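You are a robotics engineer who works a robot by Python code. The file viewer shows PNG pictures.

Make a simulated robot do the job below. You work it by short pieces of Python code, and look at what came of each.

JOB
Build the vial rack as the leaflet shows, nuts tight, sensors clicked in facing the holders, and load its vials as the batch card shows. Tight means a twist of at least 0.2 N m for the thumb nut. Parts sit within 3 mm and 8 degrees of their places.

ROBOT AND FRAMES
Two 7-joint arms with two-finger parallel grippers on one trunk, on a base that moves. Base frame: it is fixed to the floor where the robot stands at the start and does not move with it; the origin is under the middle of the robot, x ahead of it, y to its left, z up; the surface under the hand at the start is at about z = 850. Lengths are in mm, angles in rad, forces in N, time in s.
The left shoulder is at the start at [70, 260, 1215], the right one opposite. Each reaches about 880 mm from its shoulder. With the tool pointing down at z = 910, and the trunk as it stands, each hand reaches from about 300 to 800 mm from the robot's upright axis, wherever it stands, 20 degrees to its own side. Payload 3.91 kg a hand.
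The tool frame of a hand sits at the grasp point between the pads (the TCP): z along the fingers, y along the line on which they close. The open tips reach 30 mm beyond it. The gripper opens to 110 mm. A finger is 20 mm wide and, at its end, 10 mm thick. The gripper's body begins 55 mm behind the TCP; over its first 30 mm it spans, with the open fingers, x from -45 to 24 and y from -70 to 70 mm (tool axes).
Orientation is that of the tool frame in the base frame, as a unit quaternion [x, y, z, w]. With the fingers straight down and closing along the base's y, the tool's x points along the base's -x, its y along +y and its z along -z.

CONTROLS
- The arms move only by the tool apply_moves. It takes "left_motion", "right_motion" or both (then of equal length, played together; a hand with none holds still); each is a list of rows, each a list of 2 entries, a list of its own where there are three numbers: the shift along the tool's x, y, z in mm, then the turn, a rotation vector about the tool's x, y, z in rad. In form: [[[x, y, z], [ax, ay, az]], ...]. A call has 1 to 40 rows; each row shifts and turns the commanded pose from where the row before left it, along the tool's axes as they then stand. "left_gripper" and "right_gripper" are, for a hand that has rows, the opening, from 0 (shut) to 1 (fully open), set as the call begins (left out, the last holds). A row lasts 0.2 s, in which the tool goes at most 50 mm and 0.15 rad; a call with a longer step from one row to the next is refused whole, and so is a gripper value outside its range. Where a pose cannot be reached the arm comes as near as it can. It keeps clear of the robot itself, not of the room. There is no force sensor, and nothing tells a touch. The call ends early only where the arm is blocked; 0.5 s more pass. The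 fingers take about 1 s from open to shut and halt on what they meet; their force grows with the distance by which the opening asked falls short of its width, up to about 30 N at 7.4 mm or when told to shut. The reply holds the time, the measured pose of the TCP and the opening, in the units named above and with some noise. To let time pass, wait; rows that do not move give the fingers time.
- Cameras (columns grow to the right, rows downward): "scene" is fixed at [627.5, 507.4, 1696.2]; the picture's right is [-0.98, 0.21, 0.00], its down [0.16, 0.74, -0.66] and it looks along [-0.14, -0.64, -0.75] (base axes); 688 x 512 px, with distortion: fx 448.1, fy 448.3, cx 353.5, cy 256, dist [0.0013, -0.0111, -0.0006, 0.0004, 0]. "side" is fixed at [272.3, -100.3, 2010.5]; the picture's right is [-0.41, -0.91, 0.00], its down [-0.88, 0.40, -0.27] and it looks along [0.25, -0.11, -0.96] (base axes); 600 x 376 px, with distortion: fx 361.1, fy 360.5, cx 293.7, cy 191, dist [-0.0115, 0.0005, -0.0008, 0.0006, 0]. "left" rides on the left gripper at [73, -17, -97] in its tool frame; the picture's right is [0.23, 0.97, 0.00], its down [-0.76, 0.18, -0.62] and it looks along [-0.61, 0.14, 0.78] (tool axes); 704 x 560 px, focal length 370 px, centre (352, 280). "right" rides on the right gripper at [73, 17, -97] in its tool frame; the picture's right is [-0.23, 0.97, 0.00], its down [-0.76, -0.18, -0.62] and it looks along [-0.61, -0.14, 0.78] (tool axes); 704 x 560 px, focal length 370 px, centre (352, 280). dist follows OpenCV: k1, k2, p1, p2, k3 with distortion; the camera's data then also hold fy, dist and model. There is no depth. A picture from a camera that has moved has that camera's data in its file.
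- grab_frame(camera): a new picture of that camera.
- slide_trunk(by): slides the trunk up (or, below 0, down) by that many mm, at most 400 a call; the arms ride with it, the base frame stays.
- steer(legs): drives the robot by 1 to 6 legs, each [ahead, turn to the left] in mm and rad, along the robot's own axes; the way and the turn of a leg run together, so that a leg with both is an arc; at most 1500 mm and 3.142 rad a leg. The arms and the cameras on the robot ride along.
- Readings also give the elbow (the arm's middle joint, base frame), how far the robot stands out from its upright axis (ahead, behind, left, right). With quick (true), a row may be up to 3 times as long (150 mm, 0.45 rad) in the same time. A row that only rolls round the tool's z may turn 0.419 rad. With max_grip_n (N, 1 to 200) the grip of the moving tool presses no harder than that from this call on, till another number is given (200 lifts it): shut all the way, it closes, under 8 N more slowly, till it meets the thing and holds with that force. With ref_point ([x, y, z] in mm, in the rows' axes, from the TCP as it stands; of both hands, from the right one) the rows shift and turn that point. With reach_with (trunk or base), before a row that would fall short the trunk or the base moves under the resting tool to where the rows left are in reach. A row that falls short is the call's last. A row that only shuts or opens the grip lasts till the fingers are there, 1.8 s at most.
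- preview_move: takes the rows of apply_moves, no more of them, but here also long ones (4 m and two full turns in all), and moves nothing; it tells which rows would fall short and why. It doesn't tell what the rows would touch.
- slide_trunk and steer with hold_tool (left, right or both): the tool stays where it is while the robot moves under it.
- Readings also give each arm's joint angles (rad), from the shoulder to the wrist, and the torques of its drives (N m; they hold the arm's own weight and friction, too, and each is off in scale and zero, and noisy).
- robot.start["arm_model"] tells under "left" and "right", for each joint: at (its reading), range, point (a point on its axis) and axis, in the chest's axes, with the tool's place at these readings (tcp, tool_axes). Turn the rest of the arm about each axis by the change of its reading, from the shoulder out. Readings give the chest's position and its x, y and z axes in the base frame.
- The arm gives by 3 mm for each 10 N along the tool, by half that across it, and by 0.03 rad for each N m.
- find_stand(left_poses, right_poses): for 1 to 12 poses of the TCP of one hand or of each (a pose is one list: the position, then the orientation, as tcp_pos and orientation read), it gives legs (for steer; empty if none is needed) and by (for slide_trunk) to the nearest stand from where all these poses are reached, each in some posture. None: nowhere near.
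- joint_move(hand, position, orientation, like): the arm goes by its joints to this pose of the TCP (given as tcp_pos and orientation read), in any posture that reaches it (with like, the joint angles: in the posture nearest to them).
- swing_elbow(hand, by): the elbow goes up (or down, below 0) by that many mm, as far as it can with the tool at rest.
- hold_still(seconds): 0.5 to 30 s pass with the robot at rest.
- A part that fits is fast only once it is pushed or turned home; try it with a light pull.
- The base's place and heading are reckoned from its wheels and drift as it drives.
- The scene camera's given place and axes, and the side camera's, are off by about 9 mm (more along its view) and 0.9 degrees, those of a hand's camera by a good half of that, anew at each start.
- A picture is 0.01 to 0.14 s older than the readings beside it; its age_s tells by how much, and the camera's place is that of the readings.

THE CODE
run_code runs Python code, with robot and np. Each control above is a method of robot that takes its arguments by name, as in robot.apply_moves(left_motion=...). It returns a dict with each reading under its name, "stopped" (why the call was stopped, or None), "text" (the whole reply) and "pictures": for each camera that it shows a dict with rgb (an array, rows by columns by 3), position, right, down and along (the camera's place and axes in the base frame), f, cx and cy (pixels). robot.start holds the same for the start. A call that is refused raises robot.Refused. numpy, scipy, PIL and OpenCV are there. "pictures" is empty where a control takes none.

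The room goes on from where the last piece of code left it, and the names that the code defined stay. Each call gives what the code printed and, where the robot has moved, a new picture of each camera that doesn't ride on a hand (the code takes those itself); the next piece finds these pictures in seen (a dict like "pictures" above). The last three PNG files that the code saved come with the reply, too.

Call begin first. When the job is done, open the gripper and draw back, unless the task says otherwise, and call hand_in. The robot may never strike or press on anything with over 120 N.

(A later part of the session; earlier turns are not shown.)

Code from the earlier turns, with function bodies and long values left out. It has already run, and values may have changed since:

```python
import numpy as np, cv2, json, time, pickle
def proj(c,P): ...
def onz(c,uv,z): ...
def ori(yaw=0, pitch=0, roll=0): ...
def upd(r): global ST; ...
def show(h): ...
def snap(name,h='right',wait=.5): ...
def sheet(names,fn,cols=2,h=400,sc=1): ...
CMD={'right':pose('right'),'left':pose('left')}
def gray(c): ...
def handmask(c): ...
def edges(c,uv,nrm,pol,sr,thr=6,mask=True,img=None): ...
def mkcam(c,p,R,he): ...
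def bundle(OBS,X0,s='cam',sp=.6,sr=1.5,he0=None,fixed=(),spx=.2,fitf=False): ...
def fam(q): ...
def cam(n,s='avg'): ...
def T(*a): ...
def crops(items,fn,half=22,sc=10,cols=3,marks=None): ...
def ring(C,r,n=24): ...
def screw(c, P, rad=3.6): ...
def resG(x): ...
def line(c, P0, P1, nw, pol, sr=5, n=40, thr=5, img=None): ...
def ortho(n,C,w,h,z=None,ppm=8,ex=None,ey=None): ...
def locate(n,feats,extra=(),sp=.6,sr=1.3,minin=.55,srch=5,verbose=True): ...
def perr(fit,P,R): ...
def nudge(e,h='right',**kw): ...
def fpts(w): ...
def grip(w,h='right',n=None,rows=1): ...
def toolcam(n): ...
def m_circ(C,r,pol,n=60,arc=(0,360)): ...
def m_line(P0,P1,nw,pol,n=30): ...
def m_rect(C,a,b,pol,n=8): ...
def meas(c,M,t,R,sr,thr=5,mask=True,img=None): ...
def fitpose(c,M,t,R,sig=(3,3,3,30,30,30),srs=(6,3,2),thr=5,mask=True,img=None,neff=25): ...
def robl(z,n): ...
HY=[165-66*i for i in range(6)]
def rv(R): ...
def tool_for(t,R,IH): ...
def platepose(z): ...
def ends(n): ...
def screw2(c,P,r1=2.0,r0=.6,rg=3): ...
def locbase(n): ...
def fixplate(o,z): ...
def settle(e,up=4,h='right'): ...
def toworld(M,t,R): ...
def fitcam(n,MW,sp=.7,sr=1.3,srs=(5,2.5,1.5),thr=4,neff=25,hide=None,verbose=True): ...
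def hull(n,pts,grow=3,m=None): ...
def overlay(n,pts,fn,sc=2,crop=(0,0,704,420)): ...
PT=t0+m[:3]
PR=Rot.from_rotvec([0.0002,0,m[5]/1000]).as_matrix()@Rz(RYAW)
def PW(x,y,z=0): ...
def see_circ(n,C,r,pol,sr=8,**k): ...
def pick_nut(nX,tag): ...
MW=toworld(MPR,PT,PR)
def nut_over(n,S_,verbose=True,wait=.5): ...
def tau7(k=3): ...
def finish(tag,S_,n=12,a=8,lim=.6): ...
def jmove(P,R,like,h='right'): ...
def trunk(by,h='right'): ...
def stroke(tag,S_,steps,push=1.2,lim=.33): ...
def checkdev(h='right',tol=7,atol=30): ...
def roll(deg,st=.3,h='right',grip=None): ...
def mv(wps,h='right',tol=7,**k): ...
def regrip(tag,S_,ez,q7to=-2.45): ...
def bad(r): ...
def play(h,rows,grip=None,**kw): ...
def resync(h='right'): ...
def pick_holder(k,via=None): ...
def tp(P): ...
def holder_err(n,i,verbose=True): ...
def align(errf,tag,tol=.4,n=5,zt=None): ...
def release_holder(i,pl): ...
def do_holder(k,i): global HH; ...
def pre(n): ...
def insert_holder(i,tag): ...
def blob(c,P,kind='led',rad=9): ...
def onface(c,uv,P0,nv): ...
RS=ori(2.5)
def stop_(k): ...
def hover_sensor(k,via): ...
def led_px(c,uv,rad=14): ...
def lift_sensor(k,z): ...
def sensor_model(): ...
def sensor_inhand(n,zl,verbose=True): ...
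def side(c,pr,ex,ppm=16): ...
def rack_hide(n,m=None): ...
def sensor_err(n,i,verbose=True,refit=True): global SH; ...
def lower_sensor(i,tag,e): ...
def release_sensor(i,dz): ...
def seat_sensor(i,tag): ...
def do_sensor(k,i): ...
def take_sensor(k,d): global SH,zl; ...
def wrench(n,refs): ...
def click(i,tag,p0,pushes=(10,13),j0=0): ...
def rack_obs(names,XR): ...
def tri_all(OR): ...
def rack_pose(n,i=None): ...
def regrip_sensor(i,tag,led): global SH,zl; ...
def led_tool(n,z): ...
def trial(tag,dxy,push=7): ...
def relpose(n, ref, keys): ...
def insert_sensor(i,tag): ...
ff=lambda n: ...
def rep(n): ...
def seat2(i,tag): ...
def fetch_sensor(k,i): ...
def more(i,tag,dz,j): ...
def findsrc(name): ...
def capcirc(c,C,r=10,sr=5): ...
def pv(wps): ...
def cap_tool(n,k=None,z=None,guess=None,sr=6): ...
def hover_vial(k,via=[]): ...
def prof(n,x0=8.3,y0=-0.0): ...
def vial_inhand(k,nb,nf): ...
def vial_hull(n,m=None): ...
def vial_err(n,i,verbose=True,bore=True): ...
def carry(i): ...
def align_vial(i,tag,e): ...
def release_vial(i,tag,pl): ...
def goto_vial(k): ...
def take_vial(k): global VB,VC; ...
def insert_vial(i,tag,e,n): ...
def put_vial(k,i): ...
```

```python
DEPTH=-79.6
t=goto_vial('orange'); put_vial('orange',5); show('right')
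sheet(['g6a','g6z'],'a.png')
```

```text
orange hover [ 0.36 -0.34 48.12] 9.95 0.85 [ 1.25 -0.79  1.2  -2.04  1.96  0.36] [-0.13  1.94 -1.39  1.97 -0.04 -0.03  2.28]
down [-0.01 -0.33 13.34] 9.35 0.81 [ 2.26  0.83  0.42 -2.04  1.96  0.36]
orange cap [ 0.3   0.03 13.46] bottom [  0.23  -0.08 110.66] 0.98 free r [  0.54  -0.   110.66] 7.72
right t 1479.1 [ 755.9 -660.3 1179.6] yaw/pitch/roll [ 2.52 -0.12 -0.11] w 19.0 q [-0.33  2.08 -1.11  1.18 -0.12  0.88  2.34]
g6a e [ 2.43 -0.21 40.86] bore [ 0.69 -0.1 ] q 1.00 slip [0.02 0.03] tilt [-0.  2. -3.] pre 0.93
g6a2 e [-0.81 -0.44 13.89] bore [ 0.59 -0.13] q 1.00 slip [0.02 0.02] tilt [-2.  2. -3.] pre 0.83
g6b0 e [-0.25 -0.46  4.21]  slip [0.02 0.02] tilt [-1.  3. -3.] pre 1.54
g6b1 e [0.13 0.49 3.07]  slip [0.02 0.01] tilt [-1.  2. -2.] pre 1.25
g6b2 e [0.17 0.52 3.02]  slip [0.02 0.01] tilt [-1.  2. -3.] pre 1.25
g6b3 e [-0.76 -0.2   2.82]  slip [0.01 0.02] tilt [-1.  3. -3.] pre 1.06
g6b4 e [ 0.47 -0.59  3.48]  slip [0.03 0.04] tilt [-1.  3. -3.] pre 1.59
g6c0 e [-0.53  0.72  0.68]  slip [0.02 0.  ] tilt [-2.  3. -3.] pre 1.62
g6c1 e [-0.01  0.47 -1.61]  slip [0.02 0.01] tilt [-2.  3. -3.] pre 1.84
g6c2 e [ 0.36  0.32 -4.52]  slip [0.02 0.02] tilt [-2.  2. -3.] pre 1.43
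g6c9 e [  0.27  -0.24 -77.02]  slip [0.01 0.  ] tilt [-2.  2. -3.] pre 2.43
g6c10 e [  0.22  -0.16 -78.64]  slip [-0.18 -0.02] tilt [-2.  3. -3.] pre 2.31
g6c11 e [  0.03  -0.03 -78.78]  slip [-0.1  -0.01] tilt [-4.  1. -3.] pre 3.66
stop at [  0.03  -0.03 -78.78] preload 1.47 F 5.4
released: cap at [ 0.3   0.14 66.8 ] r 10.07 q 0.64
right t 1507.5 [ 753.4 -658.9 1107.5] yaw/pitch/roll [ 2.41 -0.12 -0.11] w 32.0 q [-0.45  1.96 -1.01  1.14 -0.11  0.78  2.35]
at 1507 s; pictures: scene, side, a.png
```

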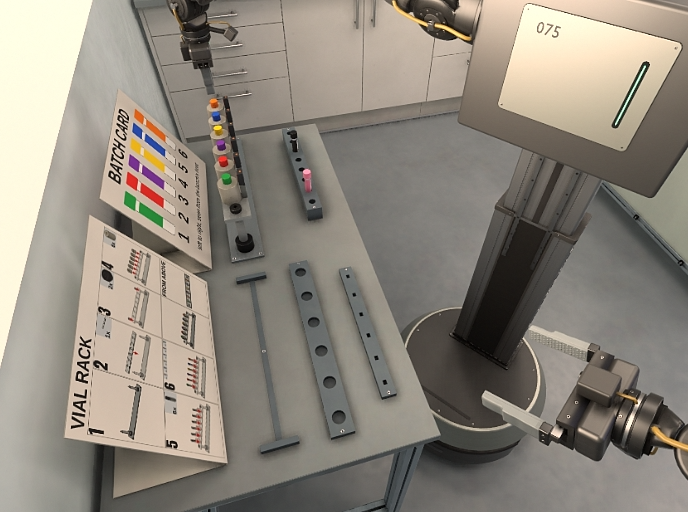

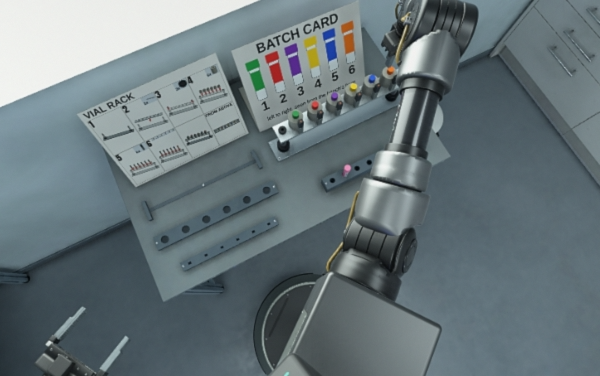

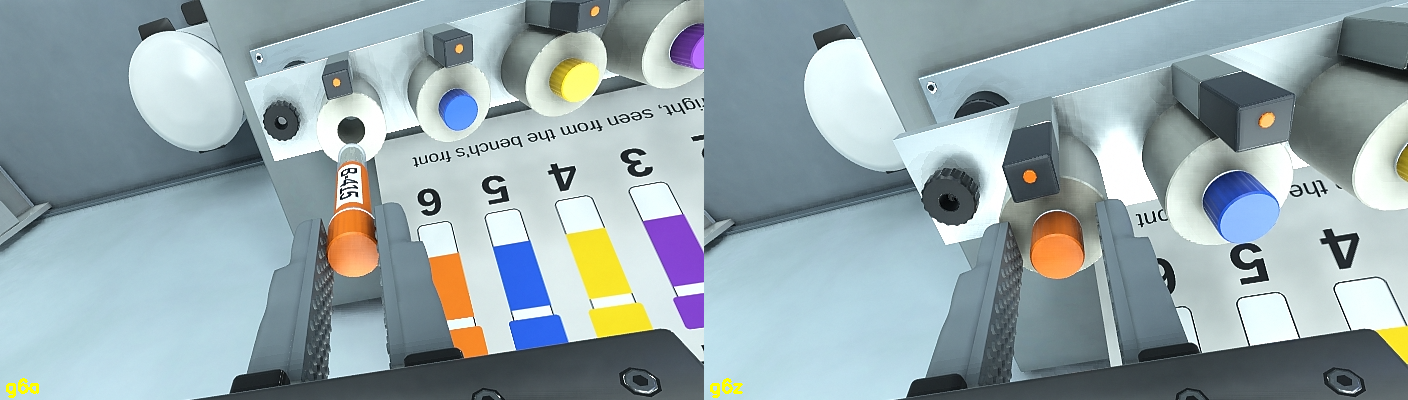

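```python
p,R=CMD['right']; mv([(p+[0,0,20],R)],check=True,grip=1.0)
names=[]
for j,y in enumerate((-132,0,132)):
    P=PW(5,y,0); mv([([P[0],P[1],1135],RS)],check=True); n='fin%d'%j; snap(n,wait=.8); hide=rack_hide(n)
    for i in range(6): hide=hull(n,np.vstack([ring(PW(7,HY[i],49),10),ring(PW(7,HY[i],67),11)]),m=hide)
    fitcam(n,MW,hide=hide); names.append(n)
sheet(names,'a.png')
for i in range(6):
    caps=[];leds=[]
    for n in names:
        c=cam(n); C=PW(7,HY[i],66.6); uv=proj(c,C)
        if 25<uv[0]<680 and 20<uv[1]<300:
            o=capcirc(c,C,9.7,4)
            if o and o[2]>.5: caps.append((n,o[4]))
        L=PW(-26.2,HY[i],72.8); uv=proj(c,L)
        if 12<uv[0]<692 and 12<uv[1]<300:
            try: leds.append((n,led_px(c,uv,10)))
            except Exception as ex: pass
    out=[]
    for obs in (caps,leds):
        if len(obs)>1:
            W=T(*obs); W=W[0] if isinstance(W,tuple) else W; out.append((PR.T@(W-PT)-[0,HY[i],0]).round(1))
        elif obs: out.append(('1view',(PR.T@(onz(cam(obs[0][0]),obs[0][1],PW(0,HY[i],66.6 if obs is caps else 72.8)[2])-PT)-[0,HY[i],0]).round(1)))
    print(i+1,out)
```

```text
fitcam fin0 89 89 0.19 [-0.55 -0.54  0.04 -0.22  0.49 -0.68]
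  fitcam fin1 76 76 0.17 [-0.63 -0.17 -0.33 -0.04  0.43 -1.06]
  fitcam fin2 96 96 0.23 [ 0.1   0.21  0.18  0.26  0.13 -1.  ]
1 [('1view', array([ 6.5,  0.9, 66.6])), ('1view', array([-26. ,   0.1,  72.8]))]
2 [array([ 7.7,  1. , 65.6]), array([-25.8,   0.3,  72.5])]
3 [array([ 7.4,  0.5, 65.4]), array([-25.7,   0.2,  72.1])]
4 [array([ 8.2,  0.1, 65.9]), array([-25.7,   0. ,  72.1])]
5 [array([ 8.5,  0. , 65.5]), array([-25.7,  -0.2,  72.3])]
6 [array([ 8. ,  0.3, 66.9]), array([-25.7,  -0.2,  72.4])]
at 1514 s; pictures: scene, side, a.png
```

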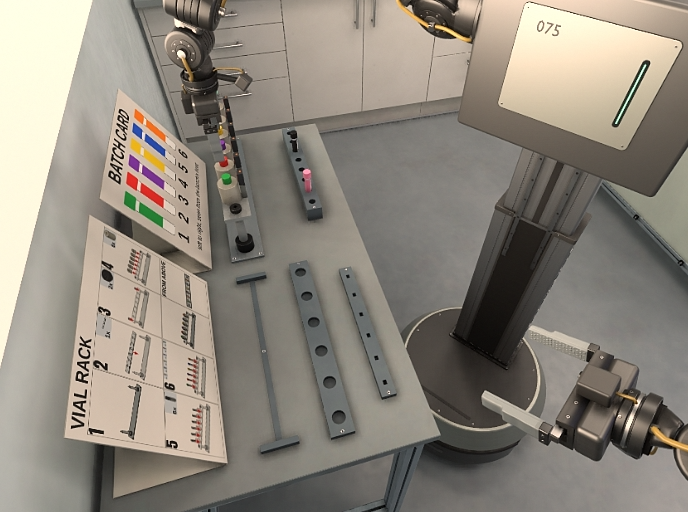

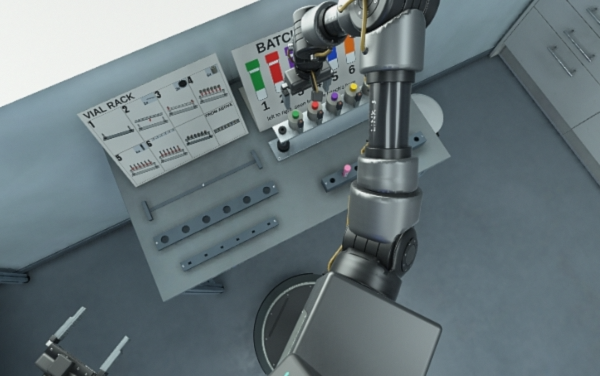

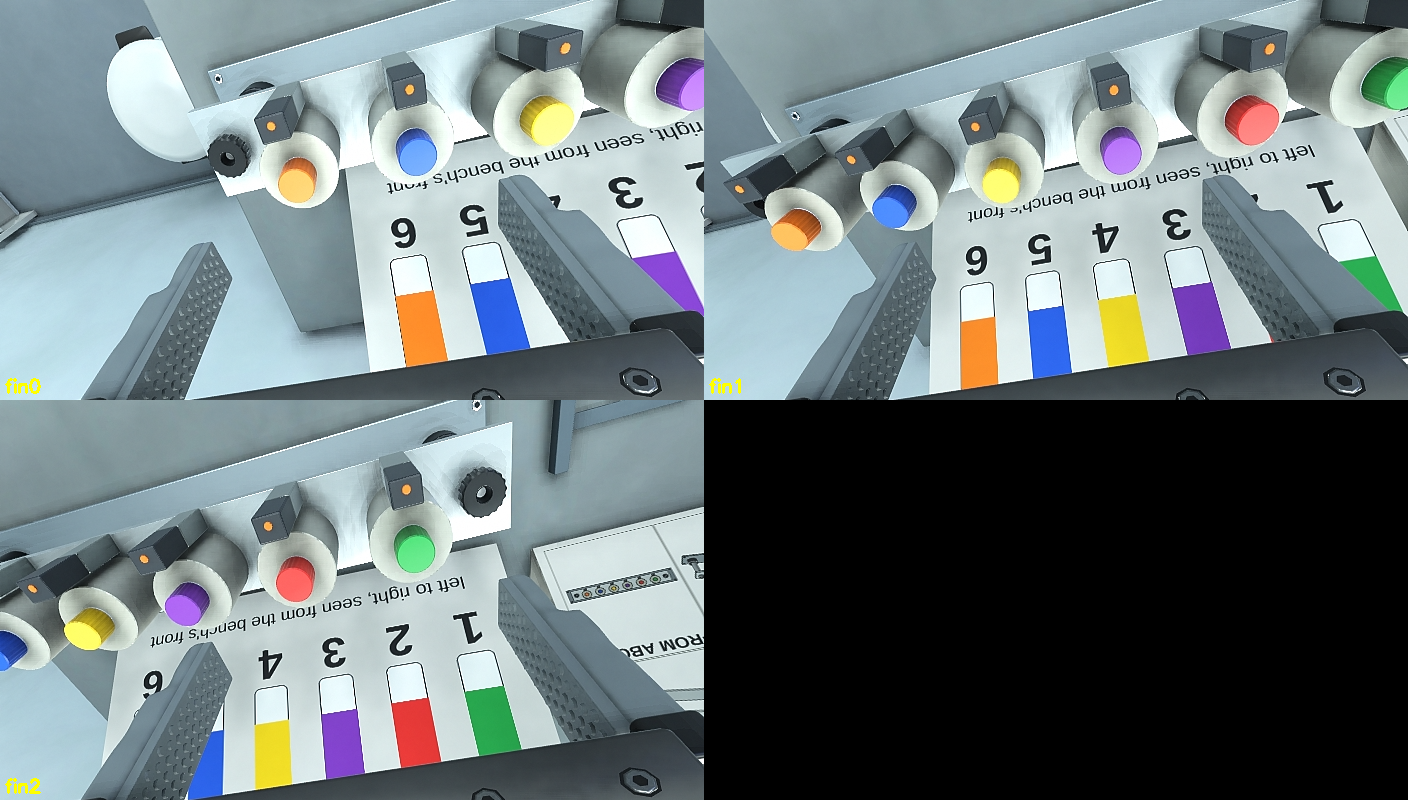

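```python
p,R=CMD['right']; P=PW(5,99,0); P2=PW(5,-99,0)
mv([([P[0],P[1],1145],ori(90)),([P[0],P[1],1145],ori(182.5))],check=True); snap('fin3',wait=.8)
mv([([P2[0],P2[1],1145],ori(182.5))],check=True); snap('fin4',wait=.8); show('right')
sheet(['fin3','fin4'],'a.png',cols=1,h=330,sc=2)
```

```text
right t 1522.9 [ 748.2 -594.5 1146.3] yaw/pitch/roll [-177.59    0.23   -0.12] w 110.0 q [-0.4   2.13 -1.    1.4  -0.13  0.69 -0.71]
at 1523 s; pictures: scene, side, a.png
```

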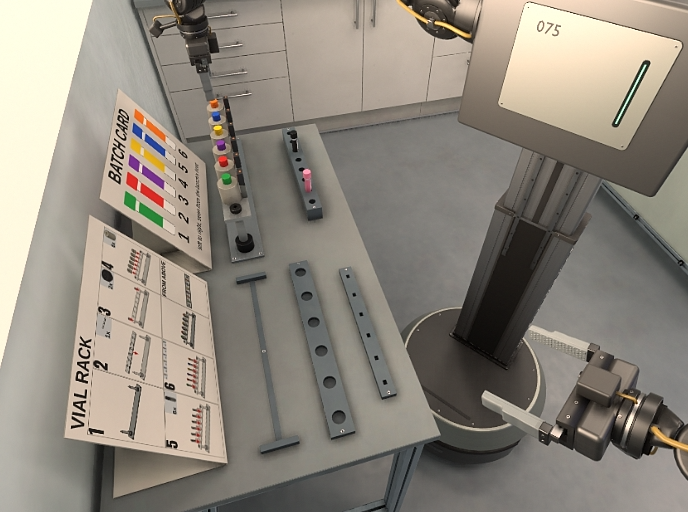

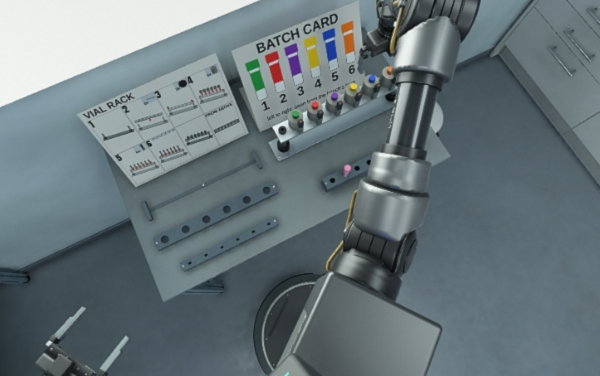

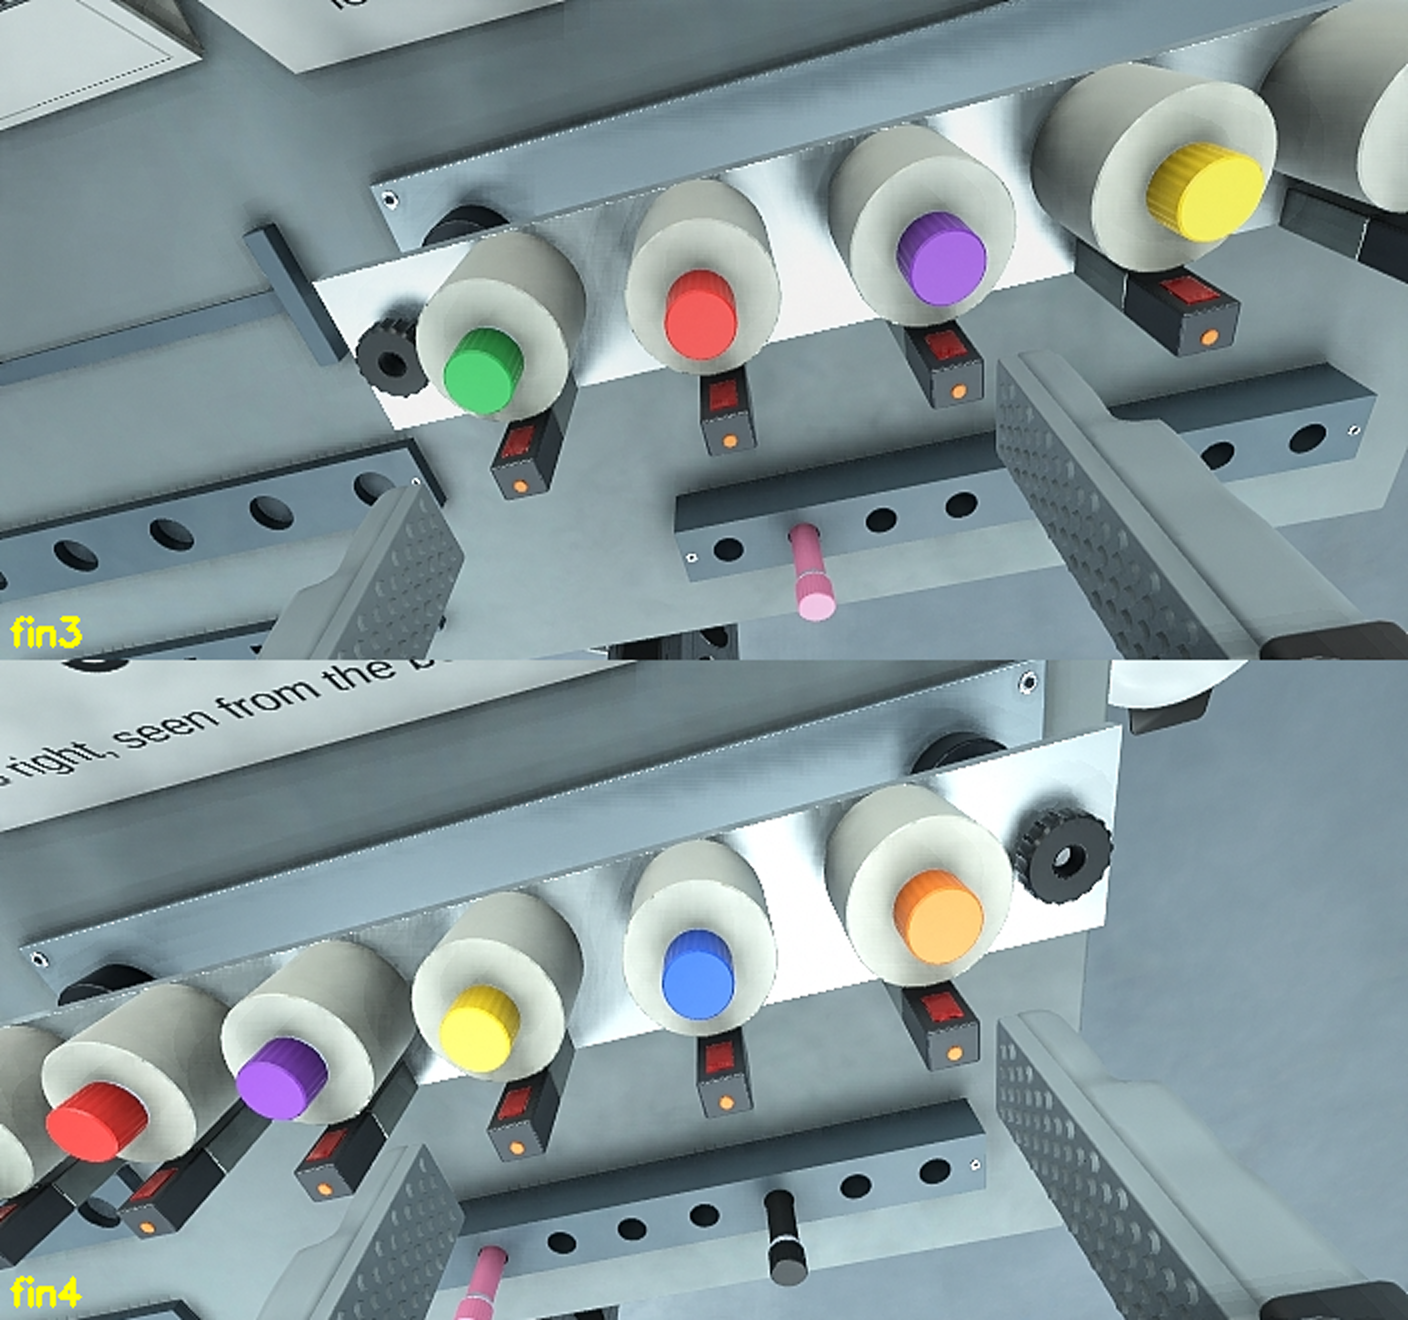

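```python
p,R=CMD['right']
mv([(p+[0,0,35],R),([620,-620,1200],ori(120)),([500,-640,1200],ori(60))],check=True,grip=1.0); upd(robot.hold_still(seconds=2)); show('right'); show('left')
```

```text
right t 1529.4 [ 501.9 -640.5 1201.3] yaw/pitch/roll [60.   -0.08  0.31] w 110.0 q [ 0.43  2.47 -1.65  2.   -0.41  0.41  0.97]
left t 1529.4 [ 364.5  312.2 1176. ] yaw/pitch/roll [-50.11  71.37  -4.37] w 109.9 q [ 1.22  0.9  -1.45  1.77 -0.51  0.62  1.02]
at 1529 s; pictures: scene, side
```

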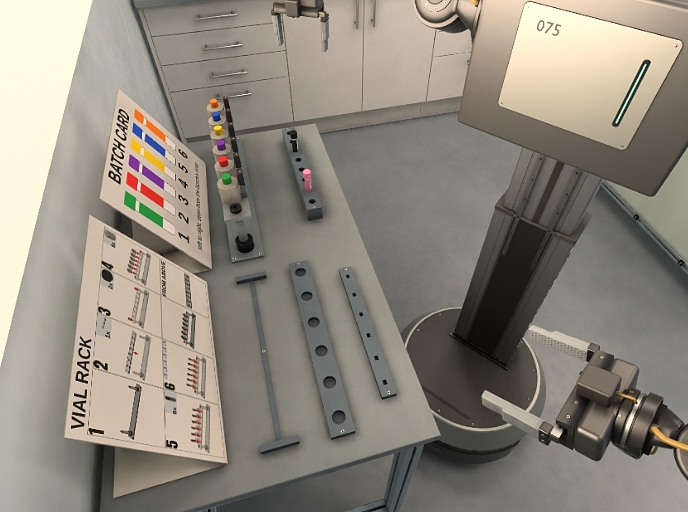

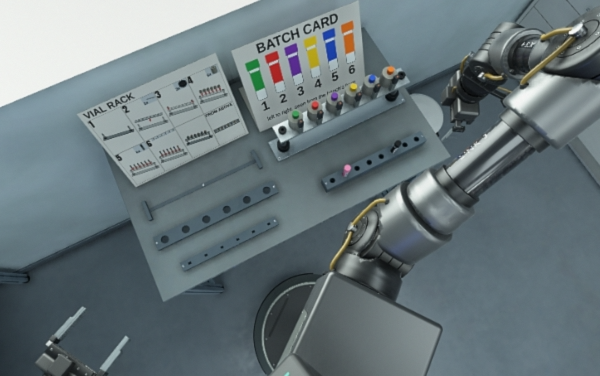

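Request:
hand_in()

```text
Handed in.
```

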